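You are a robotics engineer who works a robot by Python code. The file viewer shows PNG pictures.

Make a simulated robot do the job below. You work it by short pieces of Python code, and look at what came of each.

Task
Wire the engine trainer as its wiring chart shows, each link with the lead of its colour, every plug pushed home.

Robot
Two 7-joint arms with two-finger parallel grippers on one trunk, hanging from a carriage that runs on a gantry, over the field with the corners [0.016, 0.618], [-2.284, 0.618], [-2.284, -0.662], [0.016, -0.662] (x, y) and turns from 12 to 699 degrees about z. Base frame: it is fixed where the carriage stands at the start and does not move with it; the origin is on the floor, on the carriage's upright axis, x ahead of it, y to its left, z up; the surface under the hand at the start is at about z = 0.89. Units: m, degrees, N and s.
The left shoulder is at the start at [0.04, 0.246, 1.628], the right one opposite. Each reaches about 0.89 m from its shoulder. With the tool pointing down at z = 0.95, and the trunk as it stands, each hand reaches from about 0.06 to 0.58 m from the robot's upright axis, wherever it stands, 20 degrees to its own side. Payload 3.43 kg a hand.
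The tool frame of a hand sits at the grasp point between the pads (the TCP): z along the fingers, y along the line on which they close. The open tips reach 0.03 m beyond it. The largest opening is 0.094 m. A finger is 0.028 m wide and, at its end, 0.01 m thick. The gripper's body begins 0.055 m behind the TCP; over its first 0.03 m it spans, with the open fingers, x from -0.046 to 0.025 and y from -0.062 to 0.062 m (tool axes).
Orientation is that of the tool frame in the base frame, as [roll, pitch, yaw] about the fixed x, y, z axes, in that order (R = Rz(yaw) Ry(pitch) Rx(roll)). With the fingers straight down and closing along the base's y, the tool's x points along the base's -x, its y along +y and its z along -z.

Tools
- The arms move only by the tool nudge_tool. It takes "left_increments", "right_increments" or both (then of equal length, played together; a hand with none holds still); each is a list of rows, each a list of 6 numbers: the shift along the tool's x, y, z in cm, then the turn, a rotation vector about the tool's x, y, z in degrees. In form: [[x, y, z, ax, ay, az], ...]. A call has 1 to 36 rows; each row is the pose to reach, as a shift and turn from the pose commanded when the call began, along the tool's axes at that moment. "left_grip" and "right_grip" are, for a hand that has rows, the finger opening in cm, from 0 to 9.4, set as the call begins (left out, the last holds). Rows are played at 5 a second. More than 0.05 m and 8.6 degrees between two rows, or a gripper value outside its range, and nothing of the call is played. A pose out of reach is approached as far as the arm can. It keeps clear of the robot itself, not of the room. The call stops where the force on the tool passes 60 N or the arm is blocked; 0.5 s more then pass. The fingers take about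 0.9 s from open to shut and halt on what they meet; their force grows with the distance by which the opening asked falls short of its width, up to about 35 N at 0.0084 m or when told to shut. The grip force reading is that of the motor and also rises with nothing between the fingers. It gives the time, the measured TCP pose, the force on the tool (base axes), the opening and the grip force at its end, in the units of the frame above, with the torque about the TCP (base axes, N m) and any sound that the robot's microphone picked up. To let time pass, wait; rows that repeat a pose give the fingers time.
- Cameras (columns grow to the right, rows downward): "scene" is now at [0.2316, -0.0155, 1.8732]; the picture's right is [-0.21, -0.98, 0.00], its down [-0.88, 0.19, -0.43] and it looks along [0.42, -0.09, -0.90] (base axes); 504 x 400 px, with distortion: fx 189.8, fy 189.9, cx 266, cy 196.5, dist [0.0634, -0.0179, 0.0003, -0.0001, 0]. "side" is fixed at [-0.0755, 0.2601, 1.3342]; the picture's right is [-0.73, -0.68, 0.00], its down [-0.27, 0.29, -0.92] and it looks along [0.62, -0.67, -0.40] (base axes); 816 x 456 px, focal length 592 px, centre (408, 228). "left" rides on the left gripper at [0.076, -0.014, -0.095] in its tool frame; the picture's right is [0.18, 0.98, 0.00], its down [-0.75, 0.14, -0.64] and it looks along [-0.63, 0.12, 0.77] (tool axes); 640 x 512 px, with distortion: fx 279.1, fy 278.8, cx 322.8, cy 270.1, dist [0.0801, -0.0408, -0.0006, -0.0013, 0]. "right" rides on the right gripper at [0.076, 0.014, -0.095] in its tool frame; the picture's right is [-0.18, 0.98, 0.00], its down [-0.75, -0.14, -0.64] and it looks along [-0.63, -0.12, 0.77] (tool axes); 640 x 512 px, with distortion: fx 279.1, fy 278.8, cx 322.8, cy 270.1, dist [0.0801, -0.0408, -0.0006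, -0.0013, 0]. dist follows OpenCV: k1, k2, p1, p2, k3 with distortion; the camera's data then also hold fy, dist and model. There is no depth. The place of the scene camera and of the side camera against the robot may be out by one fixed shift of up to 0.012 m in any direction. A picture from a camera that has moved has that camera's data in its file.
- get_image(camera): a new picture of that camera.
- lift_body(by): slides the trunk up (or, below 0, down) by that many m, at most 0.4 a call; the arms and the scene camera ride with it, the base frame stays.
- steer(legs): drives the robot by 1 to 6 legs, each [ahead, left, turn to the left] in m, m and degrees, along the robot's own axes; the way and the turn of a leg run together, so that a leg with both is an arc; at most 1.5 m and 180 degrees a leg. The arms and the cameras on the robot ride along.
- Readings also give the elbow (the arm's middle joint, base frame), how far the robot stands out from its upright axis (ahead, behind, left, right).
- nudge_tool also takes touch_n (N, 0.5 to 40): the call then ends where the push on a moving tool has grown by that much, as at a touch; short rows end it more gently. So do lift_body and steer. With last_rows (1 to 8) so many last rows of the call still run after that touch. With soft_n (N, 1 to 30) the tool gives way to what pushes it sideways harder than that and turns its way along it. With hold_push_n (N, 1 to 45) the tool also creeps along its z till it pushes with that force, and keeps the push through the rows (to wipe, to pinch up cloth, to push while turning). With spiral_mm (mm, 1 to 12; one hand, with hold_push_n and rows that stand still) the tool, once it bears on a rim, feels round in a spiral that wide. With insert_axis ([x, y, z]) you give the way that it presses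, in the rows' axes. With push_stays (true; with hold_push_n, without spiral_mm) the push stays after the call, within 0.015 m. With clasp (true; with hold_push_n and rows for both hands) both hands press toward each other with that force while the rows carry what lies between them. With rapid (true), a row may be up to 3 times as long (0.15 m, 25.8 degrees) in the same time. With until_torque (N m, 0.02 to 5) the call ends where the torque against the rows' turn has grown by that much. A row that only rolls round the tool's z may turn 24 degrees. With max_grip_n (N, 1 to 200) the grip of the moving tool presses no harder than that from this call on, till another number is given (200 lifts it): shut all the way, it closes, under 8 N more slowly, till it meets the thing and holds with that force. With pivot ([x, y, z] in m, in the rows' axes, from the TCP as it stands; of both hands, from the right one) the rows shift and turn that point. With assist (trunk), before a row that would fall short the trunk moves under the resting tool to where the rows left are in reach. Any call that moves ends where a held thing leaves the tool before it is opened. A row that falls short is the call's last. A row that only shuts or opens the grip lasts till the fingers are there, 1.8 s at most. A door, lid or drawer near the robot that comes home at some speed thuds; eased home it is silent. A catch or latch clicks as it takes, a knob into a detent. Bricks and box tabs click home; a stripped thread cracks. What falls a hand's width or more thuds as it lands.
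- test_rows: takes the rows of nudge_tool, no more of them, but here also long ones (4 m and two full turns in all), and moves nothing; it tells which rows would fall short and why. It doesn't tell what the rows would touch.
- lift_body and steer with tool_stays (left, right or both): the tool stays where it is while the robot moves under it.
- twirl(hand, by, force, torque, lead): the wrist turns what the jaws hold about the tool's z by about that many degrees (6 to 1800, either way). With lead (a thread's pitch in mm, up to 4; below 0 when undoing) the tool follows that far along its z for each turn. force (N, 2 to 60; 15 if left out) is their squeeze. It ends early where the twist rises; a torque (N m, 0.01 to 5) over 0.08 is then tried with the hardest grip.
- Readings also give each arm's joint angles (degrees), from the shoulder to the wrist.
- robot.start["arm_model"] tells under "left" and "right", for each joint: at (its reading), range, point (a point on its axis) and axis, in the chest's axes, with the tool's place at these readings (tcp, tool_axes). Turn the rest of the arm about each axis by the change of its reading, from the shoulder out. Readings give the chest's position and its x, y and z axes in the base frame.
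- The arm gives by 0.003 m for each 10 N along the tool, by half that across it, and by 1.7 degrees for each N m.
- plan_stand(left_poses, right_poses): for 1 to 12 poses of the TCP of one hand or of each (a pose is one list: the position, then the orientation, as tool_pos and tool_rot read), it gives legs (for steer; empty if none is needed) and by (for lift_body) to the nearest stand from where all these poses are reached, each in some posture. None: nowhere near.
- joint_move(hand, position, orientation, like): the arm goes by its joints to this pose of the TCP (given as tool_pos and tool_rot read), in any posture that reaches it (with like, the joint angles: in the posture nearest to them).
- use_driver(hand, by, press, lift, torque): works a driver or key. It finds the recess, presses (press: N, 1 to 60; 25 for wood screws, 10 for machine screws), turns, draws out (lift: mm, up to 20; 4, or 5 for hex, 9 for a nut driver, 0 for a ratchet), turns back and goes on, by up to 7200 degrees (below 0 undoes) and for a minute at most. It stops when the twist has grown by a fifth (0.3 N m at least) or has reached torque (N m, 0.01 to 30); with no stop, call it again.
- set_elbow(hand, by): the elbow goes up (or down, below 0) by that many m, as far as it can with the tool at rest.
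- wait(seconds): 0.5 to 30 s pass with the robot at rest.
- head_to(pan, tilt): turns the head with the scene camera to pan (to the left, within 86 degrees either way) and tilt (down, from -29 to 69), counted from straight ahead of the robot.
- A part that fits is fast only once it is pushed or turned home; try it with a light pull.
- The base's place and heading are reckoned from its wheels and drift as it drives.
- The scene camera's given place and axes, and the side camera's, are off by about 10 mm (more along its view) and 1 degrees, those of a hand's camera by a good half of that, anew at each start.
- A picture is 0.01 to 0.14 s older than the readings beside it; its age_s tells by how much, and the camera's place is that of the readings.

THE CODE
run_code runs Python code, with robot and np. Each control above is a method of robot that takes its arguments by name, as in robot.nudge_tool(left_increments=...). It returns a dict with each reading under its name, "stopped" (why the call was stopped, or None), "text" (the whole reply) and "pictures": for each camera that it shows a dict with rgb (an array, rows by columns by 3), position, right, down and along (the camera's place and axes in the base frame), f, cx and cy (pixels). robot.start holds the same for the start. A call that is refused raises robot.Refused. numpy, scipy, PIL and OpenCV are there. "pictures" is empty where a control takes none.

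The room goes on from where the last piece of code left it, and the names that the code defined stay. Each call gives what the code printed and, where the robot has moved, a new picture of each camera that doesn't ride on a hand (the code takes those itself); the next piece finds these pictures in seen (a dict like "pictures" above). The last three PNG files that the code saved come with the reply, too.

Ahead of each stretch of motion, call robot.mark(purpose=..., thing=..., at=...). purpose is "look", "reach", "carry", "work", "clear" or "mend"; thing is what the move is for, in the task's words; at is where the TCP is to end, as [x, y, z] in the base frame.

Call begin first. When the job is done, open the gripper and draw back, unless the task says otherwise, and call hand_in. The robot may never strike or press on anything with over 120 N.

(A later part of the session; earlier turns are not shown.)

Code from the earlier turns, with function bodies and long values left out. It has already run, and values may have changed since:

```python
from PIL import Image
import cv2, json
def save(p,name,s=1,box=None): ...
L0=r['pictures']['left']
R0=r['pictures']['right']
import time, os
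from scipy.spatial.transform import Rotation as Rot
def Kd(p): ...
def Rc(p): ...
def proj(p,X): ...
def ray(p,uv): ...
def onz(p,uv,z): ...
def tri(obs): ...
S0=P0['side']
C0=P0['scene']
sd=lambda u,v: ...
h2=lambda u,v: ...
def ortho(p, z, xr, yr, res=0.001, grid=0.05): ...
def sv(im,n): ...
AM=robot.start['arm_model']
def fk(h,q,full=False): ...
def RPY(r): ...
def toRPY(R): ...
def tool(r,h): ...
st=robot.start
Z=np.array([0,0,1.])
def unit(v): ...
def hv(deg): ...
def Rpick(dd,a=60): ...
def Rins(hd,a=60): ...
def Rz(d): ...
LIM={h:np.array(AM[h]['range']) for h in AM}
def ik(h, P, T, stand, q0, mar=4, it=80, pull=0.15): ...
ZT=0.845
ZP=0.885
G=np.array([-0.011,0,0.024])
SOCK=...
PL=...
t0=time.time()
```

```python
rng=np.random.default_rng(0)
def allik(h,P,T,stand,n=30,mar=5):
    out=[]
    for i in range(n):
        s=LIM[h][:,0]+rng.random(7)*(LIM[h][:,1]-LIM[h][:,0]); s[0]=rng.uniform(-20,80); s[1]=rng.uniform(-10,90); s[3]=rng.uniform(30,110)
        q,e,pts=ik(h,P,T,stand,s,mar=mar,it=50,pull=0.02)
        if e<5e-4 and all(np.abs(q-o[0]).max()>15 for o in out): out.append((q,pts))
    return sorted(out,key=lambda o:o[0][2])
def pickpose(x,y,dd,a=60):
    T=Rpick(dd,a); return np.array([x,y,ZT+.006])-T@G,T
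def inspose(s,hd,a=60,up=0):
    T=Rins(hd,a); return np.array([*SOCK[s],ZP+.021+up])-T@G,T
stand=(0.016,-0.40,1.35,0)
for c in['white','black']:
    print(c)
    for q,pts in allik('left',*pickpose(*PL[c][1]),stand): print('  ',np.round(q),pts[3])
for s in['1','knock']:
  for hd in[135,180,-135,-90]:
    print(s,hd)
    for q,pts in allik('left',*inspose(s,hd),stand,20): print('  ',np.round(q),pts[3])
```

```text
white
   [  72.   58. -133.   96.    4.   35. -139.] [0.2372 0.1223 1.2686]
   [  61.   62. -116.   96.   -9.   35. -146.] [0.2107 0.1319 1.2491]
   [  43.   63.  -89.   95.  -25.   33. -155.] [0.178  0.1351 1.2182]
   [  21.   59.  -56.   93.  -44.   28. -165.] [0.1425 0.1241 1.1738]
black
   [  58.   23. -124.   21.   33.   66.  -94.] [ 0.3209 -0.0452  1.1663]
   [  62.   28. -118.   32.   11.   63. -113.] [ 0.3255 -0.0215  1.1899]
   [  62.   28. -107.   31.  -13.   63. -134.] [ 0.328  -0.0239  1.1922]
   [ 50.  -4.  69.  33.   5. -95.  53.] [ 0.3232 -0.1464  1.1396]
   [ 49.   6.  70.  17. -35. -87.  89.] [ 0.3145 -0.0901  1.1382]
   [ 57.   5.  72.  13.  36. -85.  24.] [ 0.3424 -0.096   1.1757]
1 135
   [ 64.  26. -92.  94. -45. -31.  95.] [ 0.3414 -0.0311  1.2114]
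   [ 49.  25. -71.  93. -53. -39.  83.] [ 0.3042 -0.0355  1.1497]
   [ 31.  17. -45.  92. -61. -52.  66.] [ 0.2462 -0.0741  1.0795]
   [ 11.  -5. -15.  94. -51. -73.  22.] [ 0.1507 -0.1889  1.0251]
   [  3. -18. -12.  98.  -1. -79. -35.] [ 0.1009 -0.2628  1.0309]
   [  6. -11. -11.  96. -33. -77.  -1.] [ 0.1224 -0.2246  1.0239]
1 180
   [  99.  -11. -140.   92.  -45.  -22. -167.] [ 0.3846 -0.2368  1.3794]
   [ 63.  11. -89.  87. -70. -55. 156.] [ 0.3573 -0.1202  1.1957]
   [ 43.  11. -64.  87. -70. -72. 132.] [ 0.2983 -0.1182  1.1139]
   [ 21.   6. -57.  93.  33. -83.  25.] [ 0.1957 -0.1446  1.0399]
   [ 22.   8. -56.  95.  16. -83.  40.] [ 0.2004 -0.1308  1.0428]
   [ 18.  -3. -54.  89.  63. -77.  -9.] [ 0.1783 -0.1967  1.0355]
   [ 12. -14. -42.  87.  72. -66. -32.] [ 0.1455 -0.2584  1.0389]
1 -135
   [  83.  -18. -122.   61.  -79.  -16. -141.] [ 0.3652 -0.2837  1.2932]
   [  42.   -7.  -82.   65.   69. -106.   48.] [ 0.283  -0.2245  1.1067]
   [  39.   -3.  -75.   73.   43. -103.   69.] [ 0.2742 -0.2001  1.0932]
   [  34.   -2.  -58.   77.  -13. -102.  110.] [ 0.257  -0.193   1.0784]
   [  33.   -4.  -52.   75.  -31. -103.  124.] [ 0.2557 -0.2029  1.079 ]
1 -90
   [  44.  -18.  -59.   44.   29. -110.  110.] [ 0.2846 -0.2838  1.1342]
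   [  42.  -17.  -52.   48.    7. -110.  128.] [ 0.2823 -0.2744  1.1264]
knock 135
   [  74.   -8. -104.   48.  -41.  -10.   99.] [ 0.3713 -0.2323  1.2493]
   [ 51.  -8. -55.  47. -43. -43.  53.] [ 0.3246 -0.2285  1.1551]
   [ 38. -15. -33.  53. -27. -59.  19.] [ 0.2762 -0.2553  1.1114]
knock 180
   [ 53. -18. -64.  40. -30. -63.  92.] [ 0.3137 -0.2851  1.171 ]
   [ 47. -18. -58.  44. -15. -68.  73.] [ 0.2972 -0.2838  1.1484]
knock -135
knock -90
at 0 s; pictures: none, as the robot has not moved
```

```python
FL=np.diag([-1.,-1,1])
def pickpose(x,y,dd,a=60,opt='T',up=0):
    T=Rpick(dd,a); P=np.array([x,y,ZT+.006+up])-T@G
    return P,(T if opt=='T' else T@FL)
def inspose(s,hd,a=60,opt='T',up=0):
    T=Rins(hd,a); P=np.array([*SOCK[s],ZP+.021+up])-T@G
    return P,(T if opt=='T' else T@FL)
def rowsfor(P0_,T0_,poses):
    return [[*(100*T0_.T@(P-P0_)),*Rot.from_matrix(T0_.T@T).as_rotvec(degrees=True)] for P,T in poses]
def virt(poses,stand,cur):
    # express poses for a virtual stand relative to the present chest
    C=Rz(stand[3]); c=np.array(cur['chest position']); Cc=np.array(cur['chest axes']).T
    return [(c+Cc@C.T@(P-np.array(stand[:3])),Cc@C.T@T) for P,T in poses]
def tst(h,poses,stand=None,cur=None):
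    cur=cur or st
    if stand is not None: poses=virt(poses,stand,cur)
    rows=rowsfor(*tool(cur,h),poses)
    r=robot.test_rows(**{h+'_increments':[list(map(float,x)) for x in rows]})
    return r
for opt,a in(('U',50),('T',60)):
    seq=[pickpose(*PL['black'][1],a,opt,.1),pickpose(*PL['black'][1],a,opt),pickpose(*PL['black'][1],a,opt,.12),inspose('crank',180,a,opt,.1),inspose('crank',180,a,opt)]
    r=tst('left',seq,(0.016,-0.4,1.35,0)); print(opt,r.keys() if opt=='U' else '',r['text'])
r=tst('right',seq,(0.016,-0.05,1.35,0)); print(r['text'])
```

```text
U dict_keys(['stopped', 'text', 'left hand would fall short', 'pictures']) left hand would fall short: row 1, 2, 3, 4 (row 1: the arm would meet the robot's body; short by 0.185 m and 69.0 degrees; another posture of the arm reaches the last pose; with assist the robot looks for a place from which the rows are in reach)
T  left hand would fall short: row 1, 2, 3, 4 (row 1: the arm would meet the robot's body; short by 0.206 m and 90.0 degrees; another posture of the arm reaches the last pose; with assist the robot looks for a place from which the rows are in reach)
right hand would fall short: row 1, 2, 3, 4, 5 (row 1: the arm would meet the robot's body; short by 0.293 m and 99.0 degrees; another posture of the arm reaches the last pose; with assist the robot looks for a place from which the rows are in reach)
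at 0 s; pictures: scene, side
```

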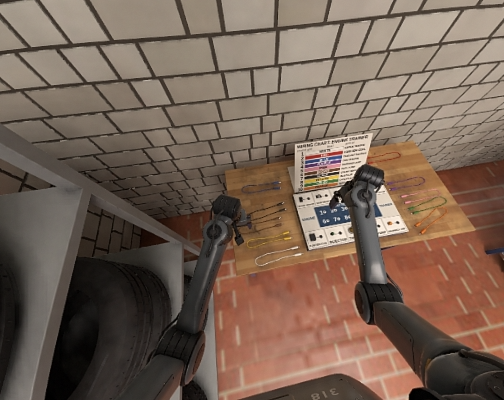

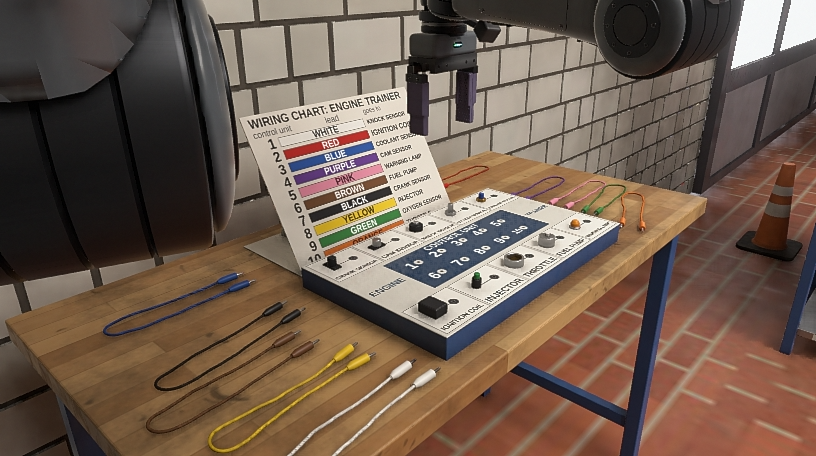

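```python
def show(h,pose,stand,n=16,lab=''):
    print(lab)
    for q,pts in allik(h,*pose,stand,n): print('     ',np.round(q),pts[3])
stand=(0.016,-0.45,1.38,0)
print('U same side')
for c in['white','brown']: show('left',pickpose(*PL[c][1],50,'U'),stand,lab=c)
for s in['6','knock']:
  for hd in[135,180,-135]: show('left',inspose(s,hd,50,'U'),stand,lab=s+str(hd))
stand=(0.016,-0.15,1.38,0)
print('T cross')
for c in['white','brown']: show('right',pickpose(*PL[c][1],60,'T'),stand,lab=c)
for s in['6','knock']:
  for hd in[180,-135]: show('right',inspose(s,hd,60,'T'),stand,lab=s+str(hd))
```

```text
U same side
white
      [  71.   61. -129.   94.   -8.   30.   34.] [0.2242 0.0808 1.2998]
      [ 41.  65. -86.  93. -33.  27.  20.] [0.1722 0.0888 1.2512]
      [ 20.  60. -54.  90. -50.  21.  11.] [0.1393 0.0776 1.2079]
      [  5.  46. -20.  85. -73.   7.  -1.] [0.1049 0.0322 1.1399]
brown
      [  71.   40. -137.   52.   14.   56.   61.] [ 0.3077 -0.0038  1.2689]
      [  61.   41. -102.   46.  -38.   53.   19.] [ 0.2954 -0.0056  1.2416]
      [ 57.  33. -86.  30. -63.  49.  -5.] [ 0.3094 -0.0429  1.2199]
      [  39.   -5.   58.   52.   12. -107. -139.] [ 0.281  -0.2049  1.1249]
      [ 54.   9.  59.  16.  70. -89. 167.] [ 0.3318 -0.124   1.1975]
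6135
      [  83.   30. -135.  107.   -2.  -32.  -82.] [ 0.3561 -0.0556  1.3193]
      [  35.   41.  -73.  107.  -26.  -37. -116.] [ 0.2234 -0.0054  1.1601]
      [  -2.   11.  -17.  105.  -43.  -53. -159.] [ 0.0736 -0.1511  1.0444]
      [-10. -18.   4. 106. -38. -65. 163.] [ 0.0306 -0.3065  1.0567]
6180
      [  59.   22. -101.  102.  -51.  -71.  -30.] [ 0.3331 -0.1076  1.2077]
      [ 48.  27. -91. 104. -32. -76. -58.] [ 0.2906 -0.0795  1.1672]
      [ 38.  29. -86. 106.  -0. -77. -93.] [ 0.2513 -0.0694  1.136 ]
      [  30.   26.  -83.  105.   29.  -76. -125.] [ 0.2182 -0.0825  1.1066]
      [  18.   19.  -72.  102.   52.  -70. -158.] [ 0.1666 -0.122   1.0688]
      [-12. -15. -32. 102.  51. -45. 149.] [ 0.0149 -0.3073  1.0586]
6-135
      [  44.    6.  -98.   81.   54. -109. -103.] [ 0.2899 -0.2004  1.133 ]
knock135
      [  81.   -1. -131.   64.  -13.  -11.  -64.] [ 0.3866 -0.2352  1.3063]
      [  49.    7.  -71.   62.  -31.  -29. -120.] [ 0.3206 -0.194   1.1664]
      [  40.    3.  -55.   62.  -31.  -36. -136.] [ 0.2898 -0.2095  1.133 ]
      [  33.   -2.  -41.   62.  -28.  -43. -153.] [ 0.26   -0.2333  1.1094]
      [ 21. -18. -14.  64. -11. -53. 163.] [ 0.199  -0.316   1.0924]
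knock180
      [  71.  -15. -115.   49.  -45.  -37.  -29.] [ 0.355  -0.3186  1.2652]
      [ 59.  -8. -91.  53. -35. -55. -59.] [ 0.3401 -0.2792  1.2087]
      [  41.   -7.  -69.   57.    4.  -64. -115.] [ 0.2809 -0.2739  1.1346]
      [  33.  -13.  -59.   55.   25.  -60. -143.] [ 0.2475 -0.3044  1.1174]
knock-135
T cross
white
brown
6180
      [ 13.  53. -41. 114. -42. -55.  97.] [ 0.1303 -0.653   1.1695]
      [ -0.  41. -21. 113. -44. -60.  81.] [ 0.0834 -0.6088  1.1158]
      [ -9.  23.  -4. 114. -39. -67.  55.] [ 0.0362 -0.5242  1.0654]
      [-13.  -9.   7. 115.   7. -72. -17.] [ 0.013  -0.3464  1.0462]
      [-11. -16.   9. 115.  19. -71. -35.] [ 0.0253 -0.3073  1.053 ]
6-135
      [  84.   62. -128.  107.  -18.  -10.   79.] [ 0.2318 -0.6849  1.3413]
      [  64.   66. -102.  107.  -27.  -12.   72.] [ 0.1997 -0.6946  1.3022]
      [ 46.  67. -79. 106. -34. -14.  67.] [ 0.1775 -0.6949  1.2717]
      [ 30.  64. -58. 106. -41. -17.  63.] [ 0.1561 -0.6892  1.2389]
      [  2.  36.  -4. 102. -71. -35.  43.] [ 0.0973 -0.5934  1.1059]
      [  10.  -18.   24.  102.   66.  -98. -134.] [ 0.1416 -0.3034  1.0641]
knock180
      [  79.   55. -118.   80.  -26.  -13.  114.] [ 0.2681 -0.6565  1.325 ]
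      [ 59.  57. -85.  79. -35. -19. 100.] [ 0.2366 -0.6644  1.2743]
      [ 30.  49. -35.  77. -46. -33.  77.] [ 0.1957 -0.638   1.1856]
      [ 19.  33.  -5.  76. -50. -48.  54.] [ 0.1771 -0.5765  1.1181]
      [ 18.   2.  29.  81. -21. -70.  -8.] [ 0.1875 -0.4203  1.0672]
      [ 20.  -3.  32.  82.  -7. -71. -25.] [ 0.1973 -0.392   1.0705]
knock-135
      [  84.   50. -131.   63.  -16.   25.   76.] [ 0.2877 -0.6408  1.333 ]
      [ 59.  52. -78.  57. -47.  13.  47.] [ 0.2575 -0.645   1.2649]
      [ 48.  48. -51.  52. -59.   1.  33.] [ 0.2507 -0.631   1.2293]
      [ 38.  -2.  52.  64.   1. -88. -91.] [ 0.2792 -0.4079  1.1235]
      [ 37.   2.  54.  60. -35. -86. -59.] [ 0.2717 -0.4337  1.1196]
      [  55.    0.   64.   48.   66.  -71. -158.] [ 0.3408 -0.4247  1.1961]
      [ 76.   8. 117.  46.  70. -22. 166.] [ 0.3751 -0.47    1.2879]
at 0 s; pictures: none, as the robot has not moved
```

```python
def ik3(h,P,T,stand,q3,seed=None,it=40):
    # IK with the third joint held
    C=Rz(stand[3]); P=C.T@(P-np.array(stand[:3])); T=C.T@T
    q=np.array(seed if seed is not None else [45,40,q3,80,-30,0,0],float); q[2]=q3
    idx=[0,1,3,4,5,6]
    for k in range(it):
        p,t,pts,ax=fk(h,q,True)
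        e=np.r_[P-p,0.25*Rot.from_matrix(T@t.T).as_rotvec()]
        if np.linalg.norm(e)<2e-5: break
        J=np.vstack([np.cross(ax,p-pts).T,0.25*ax.T])[:,idx]
        dq=np.degrees(J.T@np.linalg.solve(J@J.T+1e-4*np.eye(6),e)); dq*=min(1,20/np.abs(dq).max()); q[idx]+=dq
    mar=np.minimum(q-LIM[h][:,0],LIM[h][:,1]-q).min()
    return q,(mar if np.linalg.norm(e)<5e-4 else -99),pts@C.T+np.array(stand[:3])
def best(h,pose,stand,q3s=(-110,-95,-80,-65)):
    o=[ik3(h,*pose,stand,q3) for q3 in q3s]; return max(o,key=lambda x:x[1])
for z in(1.3,1.4):
 for y0,hd in((-.4,0),(-.5,0),(-.45,-20),(-.55,-20),(-.35,-40),(-.5,-40)):
    stand=(0.016,y0,z,hd)
    print(stand,[int(best('left',pickpose(*PL[c][1],50,'U'),stand)[1]) for c in['white','yellow','brown','black','blue']],
      {s:[int(best('left',inspose(s,hh,50,'U'),stand)[1]) for hh in(180,150)] for s in['1','knock','8','inj','6','fuel','crank','3']})
sv(np.vstack([ortho(L0,0.851,(0.41,0.48),(-0.24,-0.14),0.0001,0.01),ortho(R0,0.851,(0.41,0.48),(-0.24,-0.14),0.0001,0.01)]),'o1.png')
P,T=tool(st,'right')
im=cv2.resize(S0['rgb'][0:150,380:580],None,fx=6,fy=6,interpolation=cv2.INTER_CUBIC)
def drawbox(im,p,P,T,lo,hi,s=1,off=(0,0),col=(0,255,0),R2=None,c2=None):
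    V=np.array([[x,y,z] for x in(lo[0],hi[0]) for y in(lo[1],hi[1]) for z in(lo[2],hi[2])])
    if R2 is not None: V=V@R2.T+c2
    uv=(proj(p,P+V@T.T)-off+.5)*s
    for i in range(8):
        for b in(1,2,4):
            if not i&b: cv2.line(im,tuple(uv[i].astype(int)),tuple(uv[i|b].astype(int)),col,1)
drawbox(im,S0,P,T,(-.046,-.062,-.085),(.025,.062,-.055),6,(380,0))
drawbox(im,S0,P,T,(-.014,.047,-.055),(.014,.057,.03),6,(380,0))
drawbox(im,S0,P,T,(-.014,-.057,-.055),(.014,-.047,.03),6,(380,0))
drawbox(im,S0,P,T,(-.0125,-.0125,-.025),(.0125,.0125,0),6,(380,0),(255,255,0),T.T@Rc(R0),np.array([.076,.014,-.095]))
sv(im,'s.png')
```

```text
(0.016, -0.4, 1.3, 0) [35, 47, 41, 42, -99] {'1': [16, 38], 'knock': [9, 22], '8': [4, 33], 'inj': [12, 25], '6': [1, 30], 'fuel': [-14, 7], 'crank': [37, 50], '3': [14, 32]}
(0.016, -0.5, 1.3, 0) [43, 48, 37, 34, -99] {'1': [22, 31], 'knock': [27, 39], '8': [1, 32], 'inj': [18, 14], '6': [9, 22], 'fuel': [1, 28], 'crank': [38, 48], '3': [23, 41]}
(0.016, -0.45, 1.3, -20) [28, 39, 56, 52, -99] {'1': [0, 19], 'knock': [16, 43], '8': [-14, 25], 'inj': [-48, 8], '6': [-21, 11], 'fuel': [-14, 7], 'crank': [32, 32], '3': [-2, 31]}
(0.016, -0.55, 1.3, -20) [39, 51, 52, 52, -99] {'1': [16, 15], 'knock': [19, 38], '8': [-20, 13], 'inj': [3, 1], '6': [-4, 8], 'fuel': [-27, 21], 'crank': [28, 32], '3': [-2, 20]}
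(0.016, -0.35, 1.3, -40) [18, 27, 44, 52, 44] {'1': [-19, 13], 'knock': [7, 37], '8': [-18, 6], 'inj': [-42, 7], '6': [-34, 9], 'fuel': [-13, 0], 'crank': [12, 22], '3': [-10, 22]}
(0.016, -0.5, 1.3, -40) [35, 33, 32, 44, -99] {'1': [-11, 6], 'knock': [6, 26], '8': [-38, 6], 'inj': [-84, -3], '6': [-71, 1], 'fuel': [-31, -26], 'crank': [17, 20], '3': [-21, 11]}
(0.016, -0.4, 1.4, 0) [51, 52, 42, -99, -99] {'1': [39, 50], 'knock': [4, 18], '8': [17, 33], 'inj': [15, 36], '6': [39, 42], 'fuel': [-14, 12], 'crank': [43, 51], '3': [17, 30]}
(0.016, -0.5, 1.4, 0) [52, 52, 18, -99, -99] {'1': [45, 43], 'knock': [25, 35], '8': [35, 44], 'inj': [13, 28], '6': [37, 35], 'fuel': [12, 30], 'crank': [56, 60], '3': [35, 46]}
(0.016, -0.45, 1.4, -20) [45, 55, 59, 49, -99] {'1': [36, 32], 'knock': [41, 53], '8': [13, 36], 'inj': [19, 23], '6': [30, 26], 'fuel': [7, 37], 'crank': [45, 45], '3': [35, 42]}
(0.016, -0.55, 1.4, -20) [56, 67, 44, 23, -99] {'1': [28, 29], 'knock': [49, 50], '8': [11, 27], 'inj': [20, 18], '6': [24, 23], 'fuel': [-3, 34], 'crank': [41, 45], '3': [37, 33]}
(0.016, -0.35, 1.4, -40) [36, 44, 60, 69, -99] {'1': [1, 27], 'knock': [39, 56], '8': [-7, 37], 'inj': [10, 1], '6': [22, 24], 'fuel': [-1, 34], 'crank': [39, 35], '3': [5, 41]}
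(0.016, -0.5, 1.4, -40) [34, 33, 39, 48, -99] {'1': [22, 22], 'knock': [42, 39], '8': [23, 22], 'inj': [16, 15], '6': [9, 18], 'fuel': [-25, 9], 'crank': [31, 34], '3': [22, 26]}
at 0 s; pictures: o1.png, s.png
```

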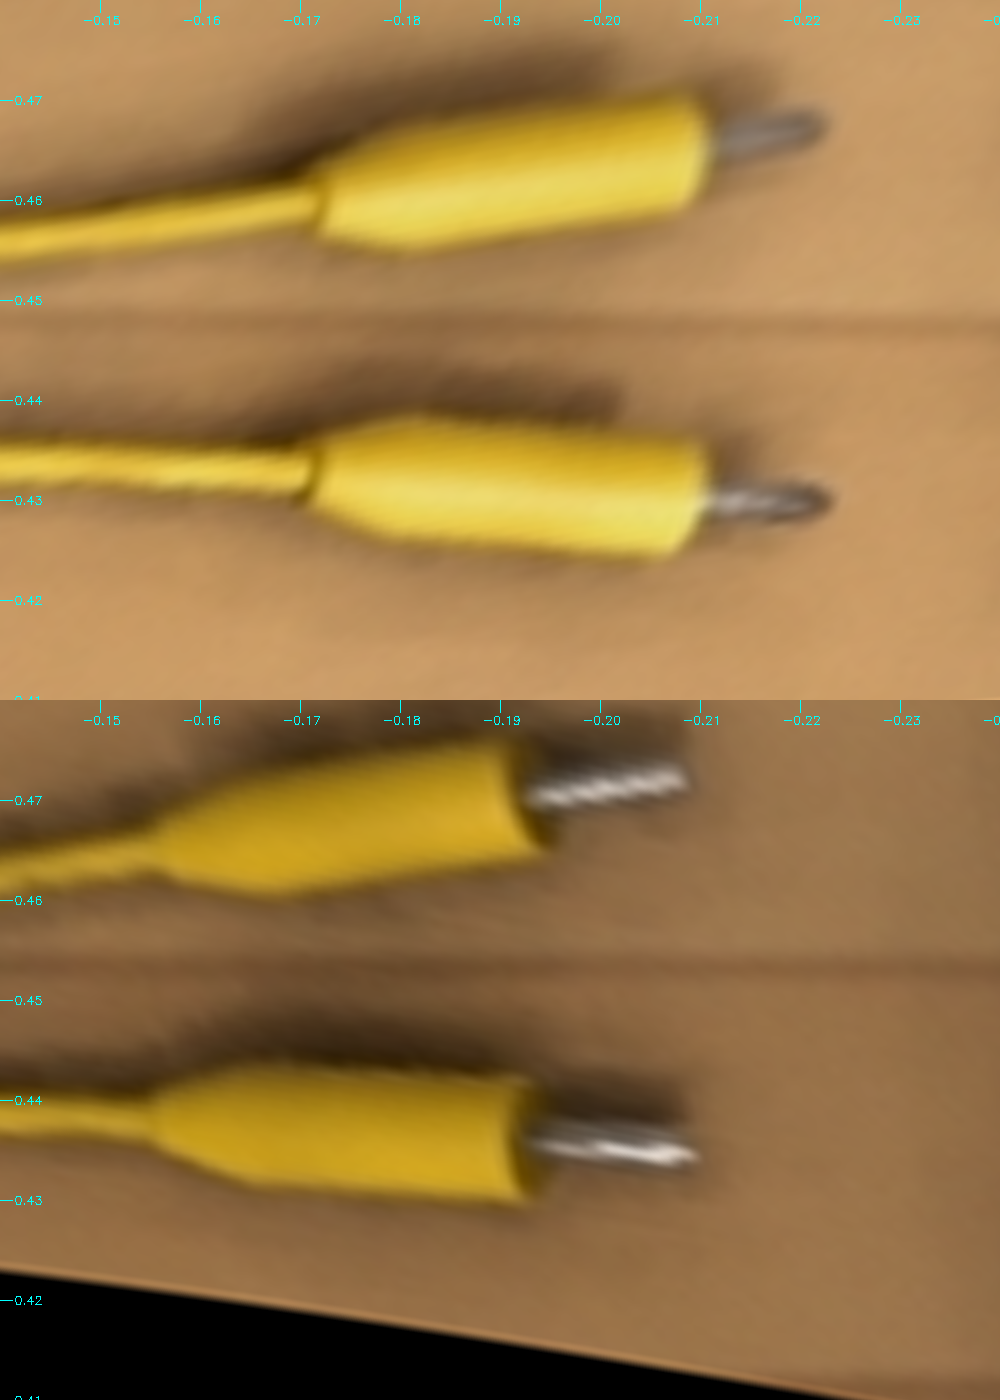

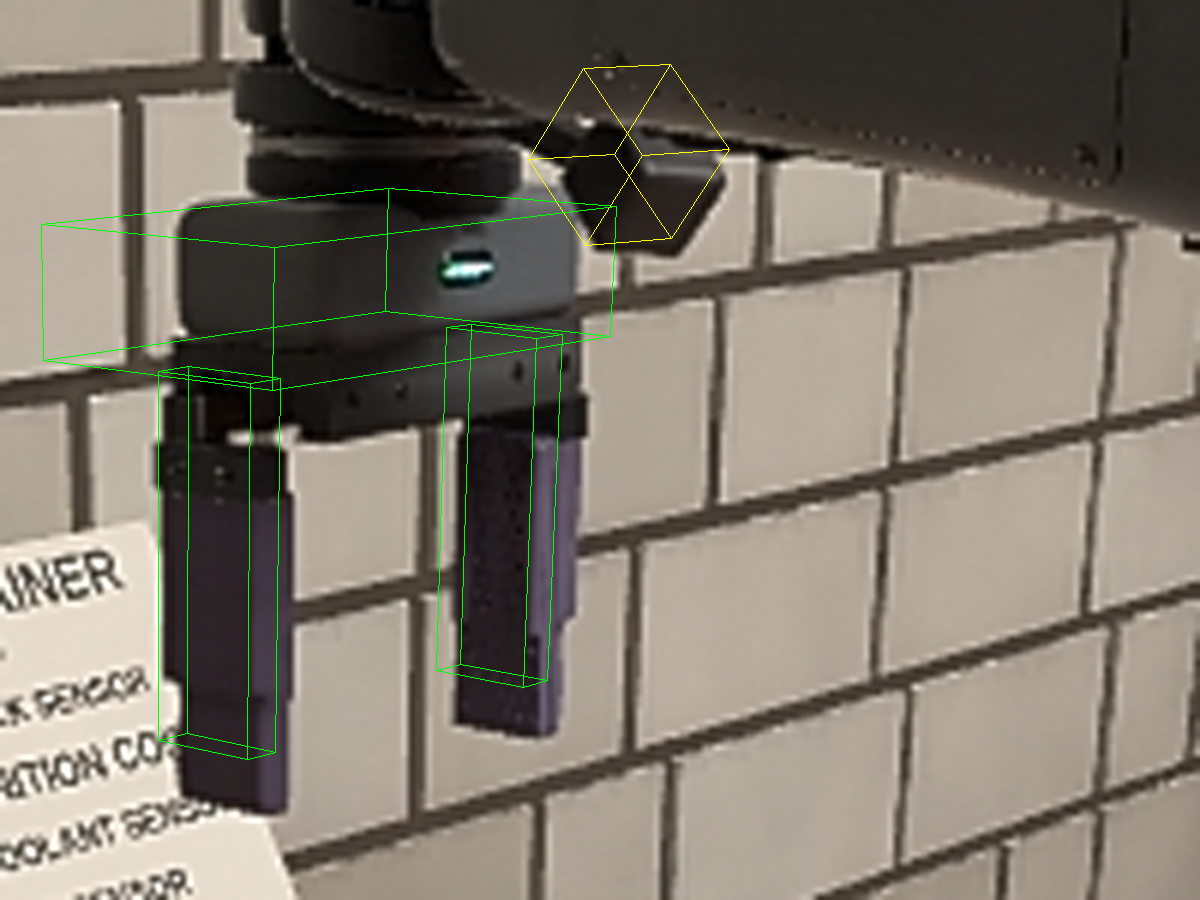

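```python
LOG=[]
def brief(r):
    print('t',r.get('clock'),'stopped:',r['stopped'])
    for h in('left','right'):
        if h+'_tool_pos' in r: print(' ',h,r[h+'_tool_pos'],r[h+'_tool_rot'],'F',r[h+'_wrist_force'],'gap',r[h+'_finger_gap'],r[h+'_grasp_force'],'q',r[h+'_joint angles'])
    print('  base',r.get('robot x, y, heading'),r.get('chest position'))
def pic(c):
    r=robot.get_image(camera=c); return r['pictures'][c]
robot.mark(purpose='reach',thing='white lead',at=[0.475,-0.449,1.158])
cur=robot.steer(legs=[[0.012,-0.5,0]])
print(cur['text'])
L1=pic('left'); R1=pic('right'); S1=pic('side'); C1=pic('scene')
save(L1,'l.png',2); save(R1,'r.png',2)
```

```text
clock: 3.2
left_tool_pos: [0.4732, -0.4513, 1.1579]
left_tool_rot: [-179.9, 0.0, -179.8]
left_wrist_force: [0.0, -0.7, 0.8]
left_torque: [0.0, 0.01, -0.02]
left_finger_gap: 0.0939
left_grasp_force: 0.0
left_joint angles: [11.1, -5.7, -23.1, 89.4, -3.9, -101.9, 27.5]
left_elbow: [0.1464, -0.3032, 1.3031]
right_tool_pos: [0.4921, -0.9072, 1.1653]
right_tool_rot: [180.0, 0.0, -179.8]
right_wrist_force: [0.0, 0.5, -0.7]
right_torque: [-0.03, 0.0, -0.01]
right_finger_gap: 0.0938
right_grasp_force: 0.0
right_joint angles: [12.1, 8.5, 10.5, 88.8, 26.2, -103.7, -37.6]
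right_elbow: [0.1521, -0.8045, 1.311]
trunk travel left (down, up): [-0.781, 0.0]
robot x, y, heading: [0.016, -0.5015, 0.1]
stands out: [0.532, 0.094, 0.309, 0.467]
chest position: [0.0126, -0.504, 1.6272]
chest axes: [[1.0, 0.0031, 0.0], [-0.0031, 1.0, -0.0001], [0.0, 0.0001, 1.0]]
head pan, tilt: [-12.2, 64.4]
at 3 s; pictures: scene, side, l.png, r.png
```

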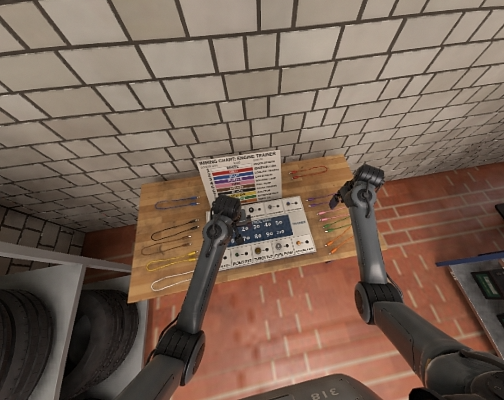

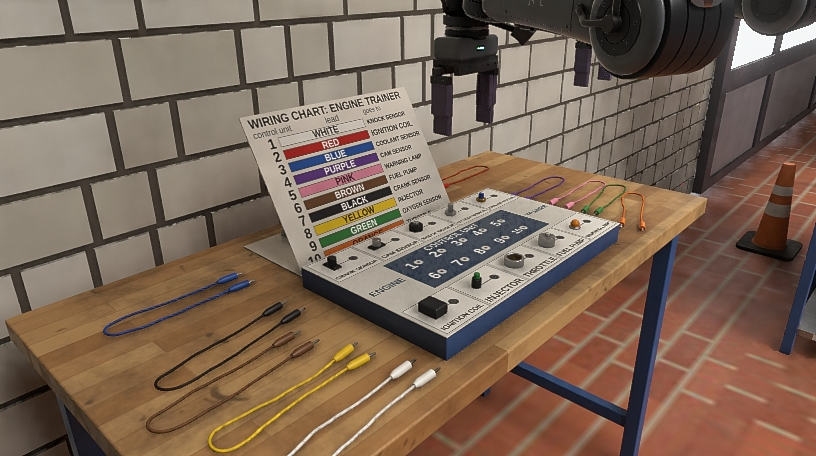

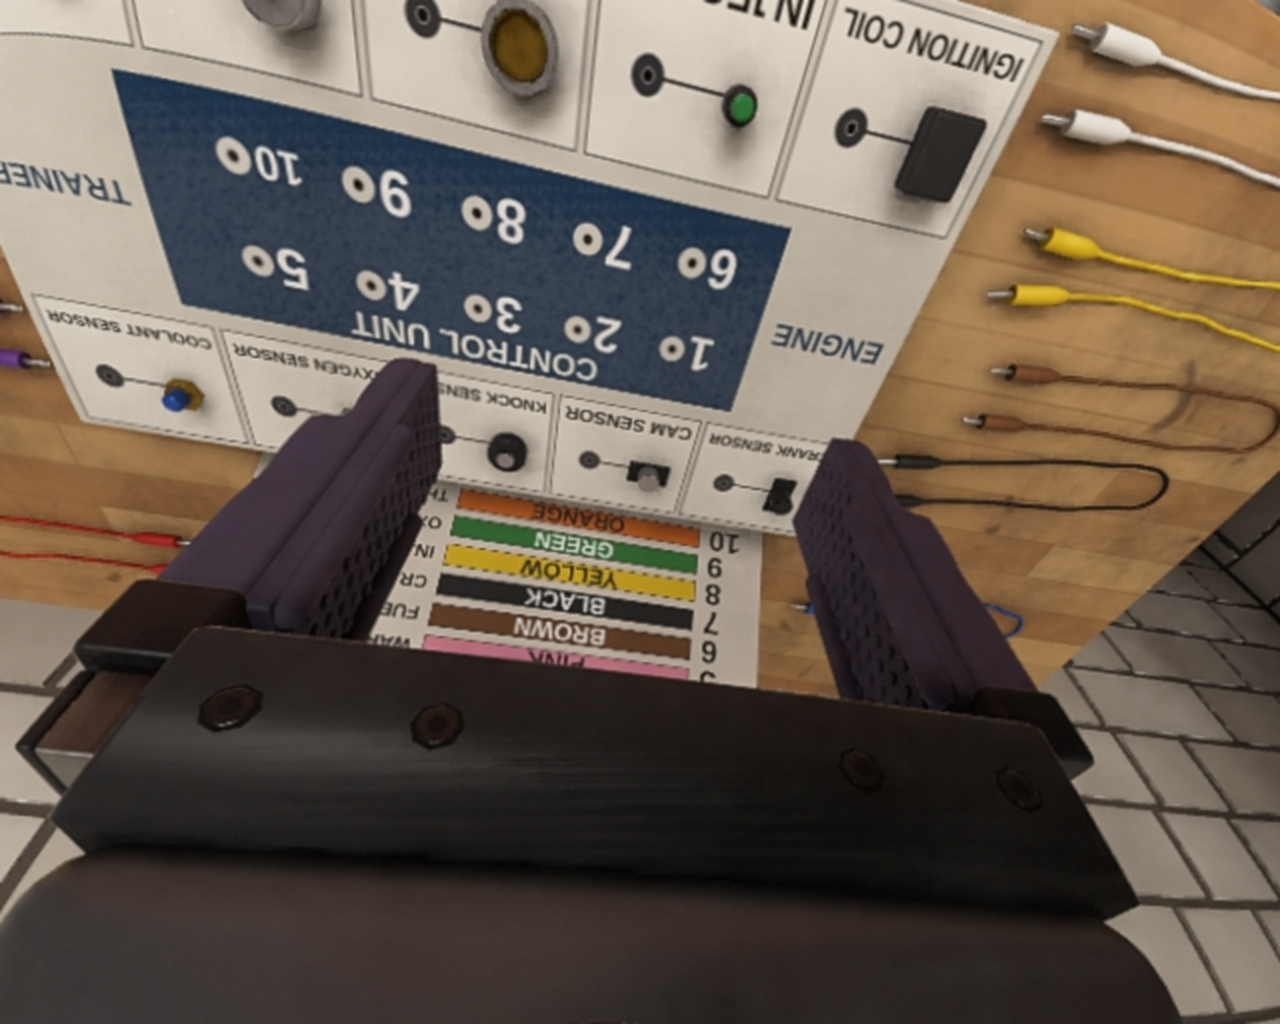

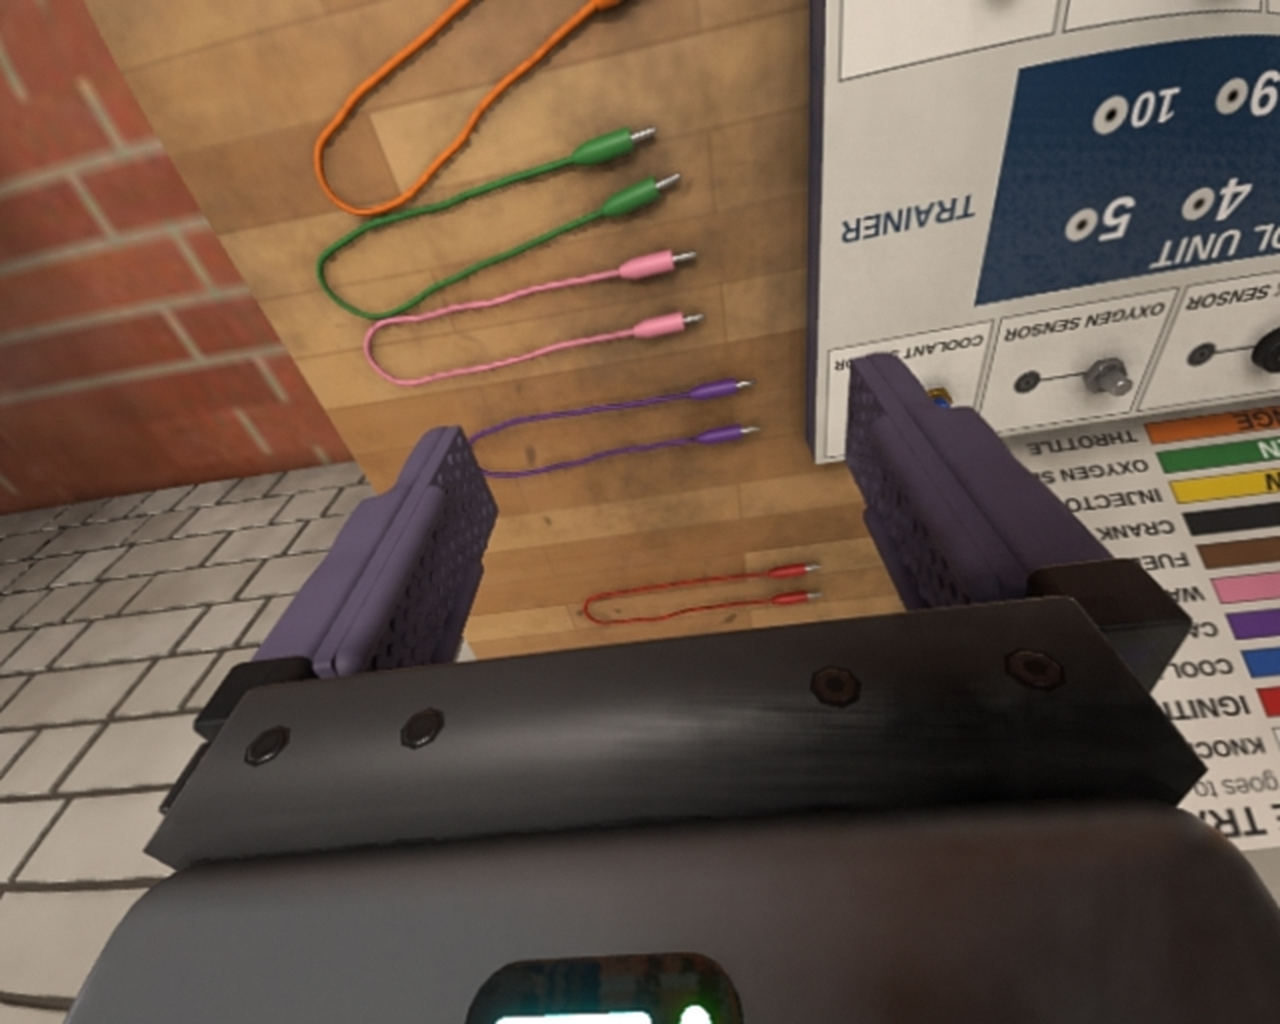

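```python
def patch(p,c,half=0.016,res=0.0002):
    n=int(round(half/res)); o=np.arange(n,-n-1,-1)*res
    X,Y=np.meshgrid(c[0]+o,c[1]+o,indexing='ij')
    uv=proj(p,np.stack([X.ravel(),Y.ravel(),np.full(X.size,c[2])],1)).astype(np.float32)
    return cv2.remap(p['rgb'],uv[:,0].reshape(X.shape),uv[:,1].reshape(X.shape),cv2.INTER_CUBIC)
def avgpic(c,n=4):
    ps=[pic(c) for i in range(n)]; p=dict(ps[-1]); p['rgb']=np.mean([x['rgb'] for x in ps],0).round().astype(np.uint8); return p
L1=avgpic('left'); R1=avgpic('right')
man={'R0':{'1':(651,332),'2':(560,348),'3':(472,364),'4':(386,378),'5':(303,391),'6':(635,244),'7':(535,264),'8':(438,283),'9':(345,300),'10':(256,316),'ign':(732,45),'inj':(525,95),'thr':(335,139),'fuel':(159,180),'crank':(756,442),'cam':(619,463),'cool':(244,519)},
'L1':{'1':(672,349),'2':(577,329),'3':(477,307),'4':(371,285),'5':(258,261),'6':(692,263),'7':(588,238),'8':(477,212),'9':(358,184),'10':(232,155),'ign':(851,127),'inj':(648,74),'crank':(723,483),'cam':(589,459),'oxy':(284,405),'cool':(110,375)},
'R1':{'10':(1110,115),'9':(1233,96),'5':(1081,224),'4':(1197,203),'oxy':(1027,381),'knock':(1201,354)}}
PICS={'R0':R0,'L0':L0,'L1':L1,'R1':R1}
def ringtpl(s,res=0.0002,half=0.0104):
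    n=int(round(half/res)); o=np.arange(-n,n+1)*res; r=np.hypot(*np.meshgrid(o,o))
    if s.isdigit(): t=np.where(r<0.0028,0.1,np.where(r<0.0082,1,0.2))
    else: t=np.where(r<0.0028,0.05,np.where(r<0.0082,0.3,1))
    return cv2.GaussianBlur(t.astype(np.float32),(0,0),3)
def refine(p,s,c,search=0.005):
    res=0.0002; im=patch(p,c,0.0104+search,res); g=im.astype(np.float32).mean(2)
    m=cv2.matchTemplate(g,ringtpl(s),cv2.TM_CCOEFF_NORMED); i,j=np.unravel_index(m.argmax(),m.shape); n=(m.shape[0]-1)/2
    sc=m[i,j]
    if not(0<i<2*n and 0<j<2*n): return None,0,im
    di=.5*(m[i-1,j]-m[i+1,j])/(m[i-1,j]-2*sc+m[i+1,j]); dj=.5*(m[i,j-1]-m[i,j+1])/(m[i,j-1]-2*sc+m[i,j+1])
    c2=np.array([c[0]-(i+di-n)*res,c[1]-(j+dj-n)*res,c[2]])
    return proj(p,c2)[0],sc,patch(p,c2,0.012,res)
OBS=[]; tiles=[]
for k in man:
    for s,uv in man[k].items():
        c=onz(PICS[k],h2(*uv),0.888)[0]; u,sc,im=refine(PICS[k],s,c); OBS.append((k,s,u)); tiles.append(im)
        print(k,s,np.round(u-h2(*uv),1),round(float(sc),2),end=' | ')
while len(tiles)%10: tiles.append(tiles[0]*0)
sv(np.vstack([np.hstack(tiles[i:i+10]) for i in range(0,len(tiles),10)]),'o1.png')
save(L1,'l.png',6,(160,165,460,330)); save(R1,'r.png',6,(190,165,490,330))
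```

```text
R0 1 [-0.5  0.2] 0.99 | R0 2 [-0.2  0.3] 0.99 | R0 3 [-0. -0.] 0.99 | R0 4 [0.2 0.1] 0.99 | R0 5 [0.  0.4] 0.98 | R0 6 [-0.2  0.4] 0.99 | R0 7 [-0.   0.4] 0.99 | R0 8 [0.5 0.1] 0.99 | R0 9 [0.3 0.1] 0.99 | R0 10 [-0.4  0.4] 0.99 | R0 ign [-0.   0.5] 0.97 | R0 inj [0.  0.7] 0.97 | R0 thr [0.  0.6] 0.97 | R0 fuel [0.4 0.6] 0.97 | R0 crank [-0.2  0.4] 0.97 | R0 cam [0.  0.4] 0.97 | R0 cool [0.3 0. ] 0.97 | L1 1 [-0.2 -0.2] 0.99 | L1 2 [0.1 0.1] 0.99 | L1 3 [0.2 0.6] 0.99 | L1 4 [-0.1  0.1] 0.99 | L1 5 [-0.2 -0.1] 0.99 | L1 6 [-0.2 -0.1] 0.99 | L1 7 [-0.4  0.5] 0.99 | L1 8 [-0.2  0.4] 0.99 | L1 9 [0.  0.2] 0.99 | L1 10 [0.5 0.3] 0.99 | L1 ign [-0.2  0.5] 0.97 | L1 inj [-0.3  0.5] 0.97 | L1 crank [ 0.1 -0.1] 0.97 | L1 cam [0.1 0.4] 0.97 | L1 oxy [-0.1  0.6] 0.96 | L1 cool [-0.2  0.4] 0.97 | R1 10 [ 0.1 -0.1] 0.99 | R1 9 [-0.5 -0.2] 0.99 | R1 5 [0.  0.3] 0.99 | R1 4 [0.5 0.3] 0.99 | R1 oxy [-0.1  0.5] 0.97 | R1 knock [0. 0.] 0.97 |
at 3 s; pictures: o1.png, l.png, r.png
```

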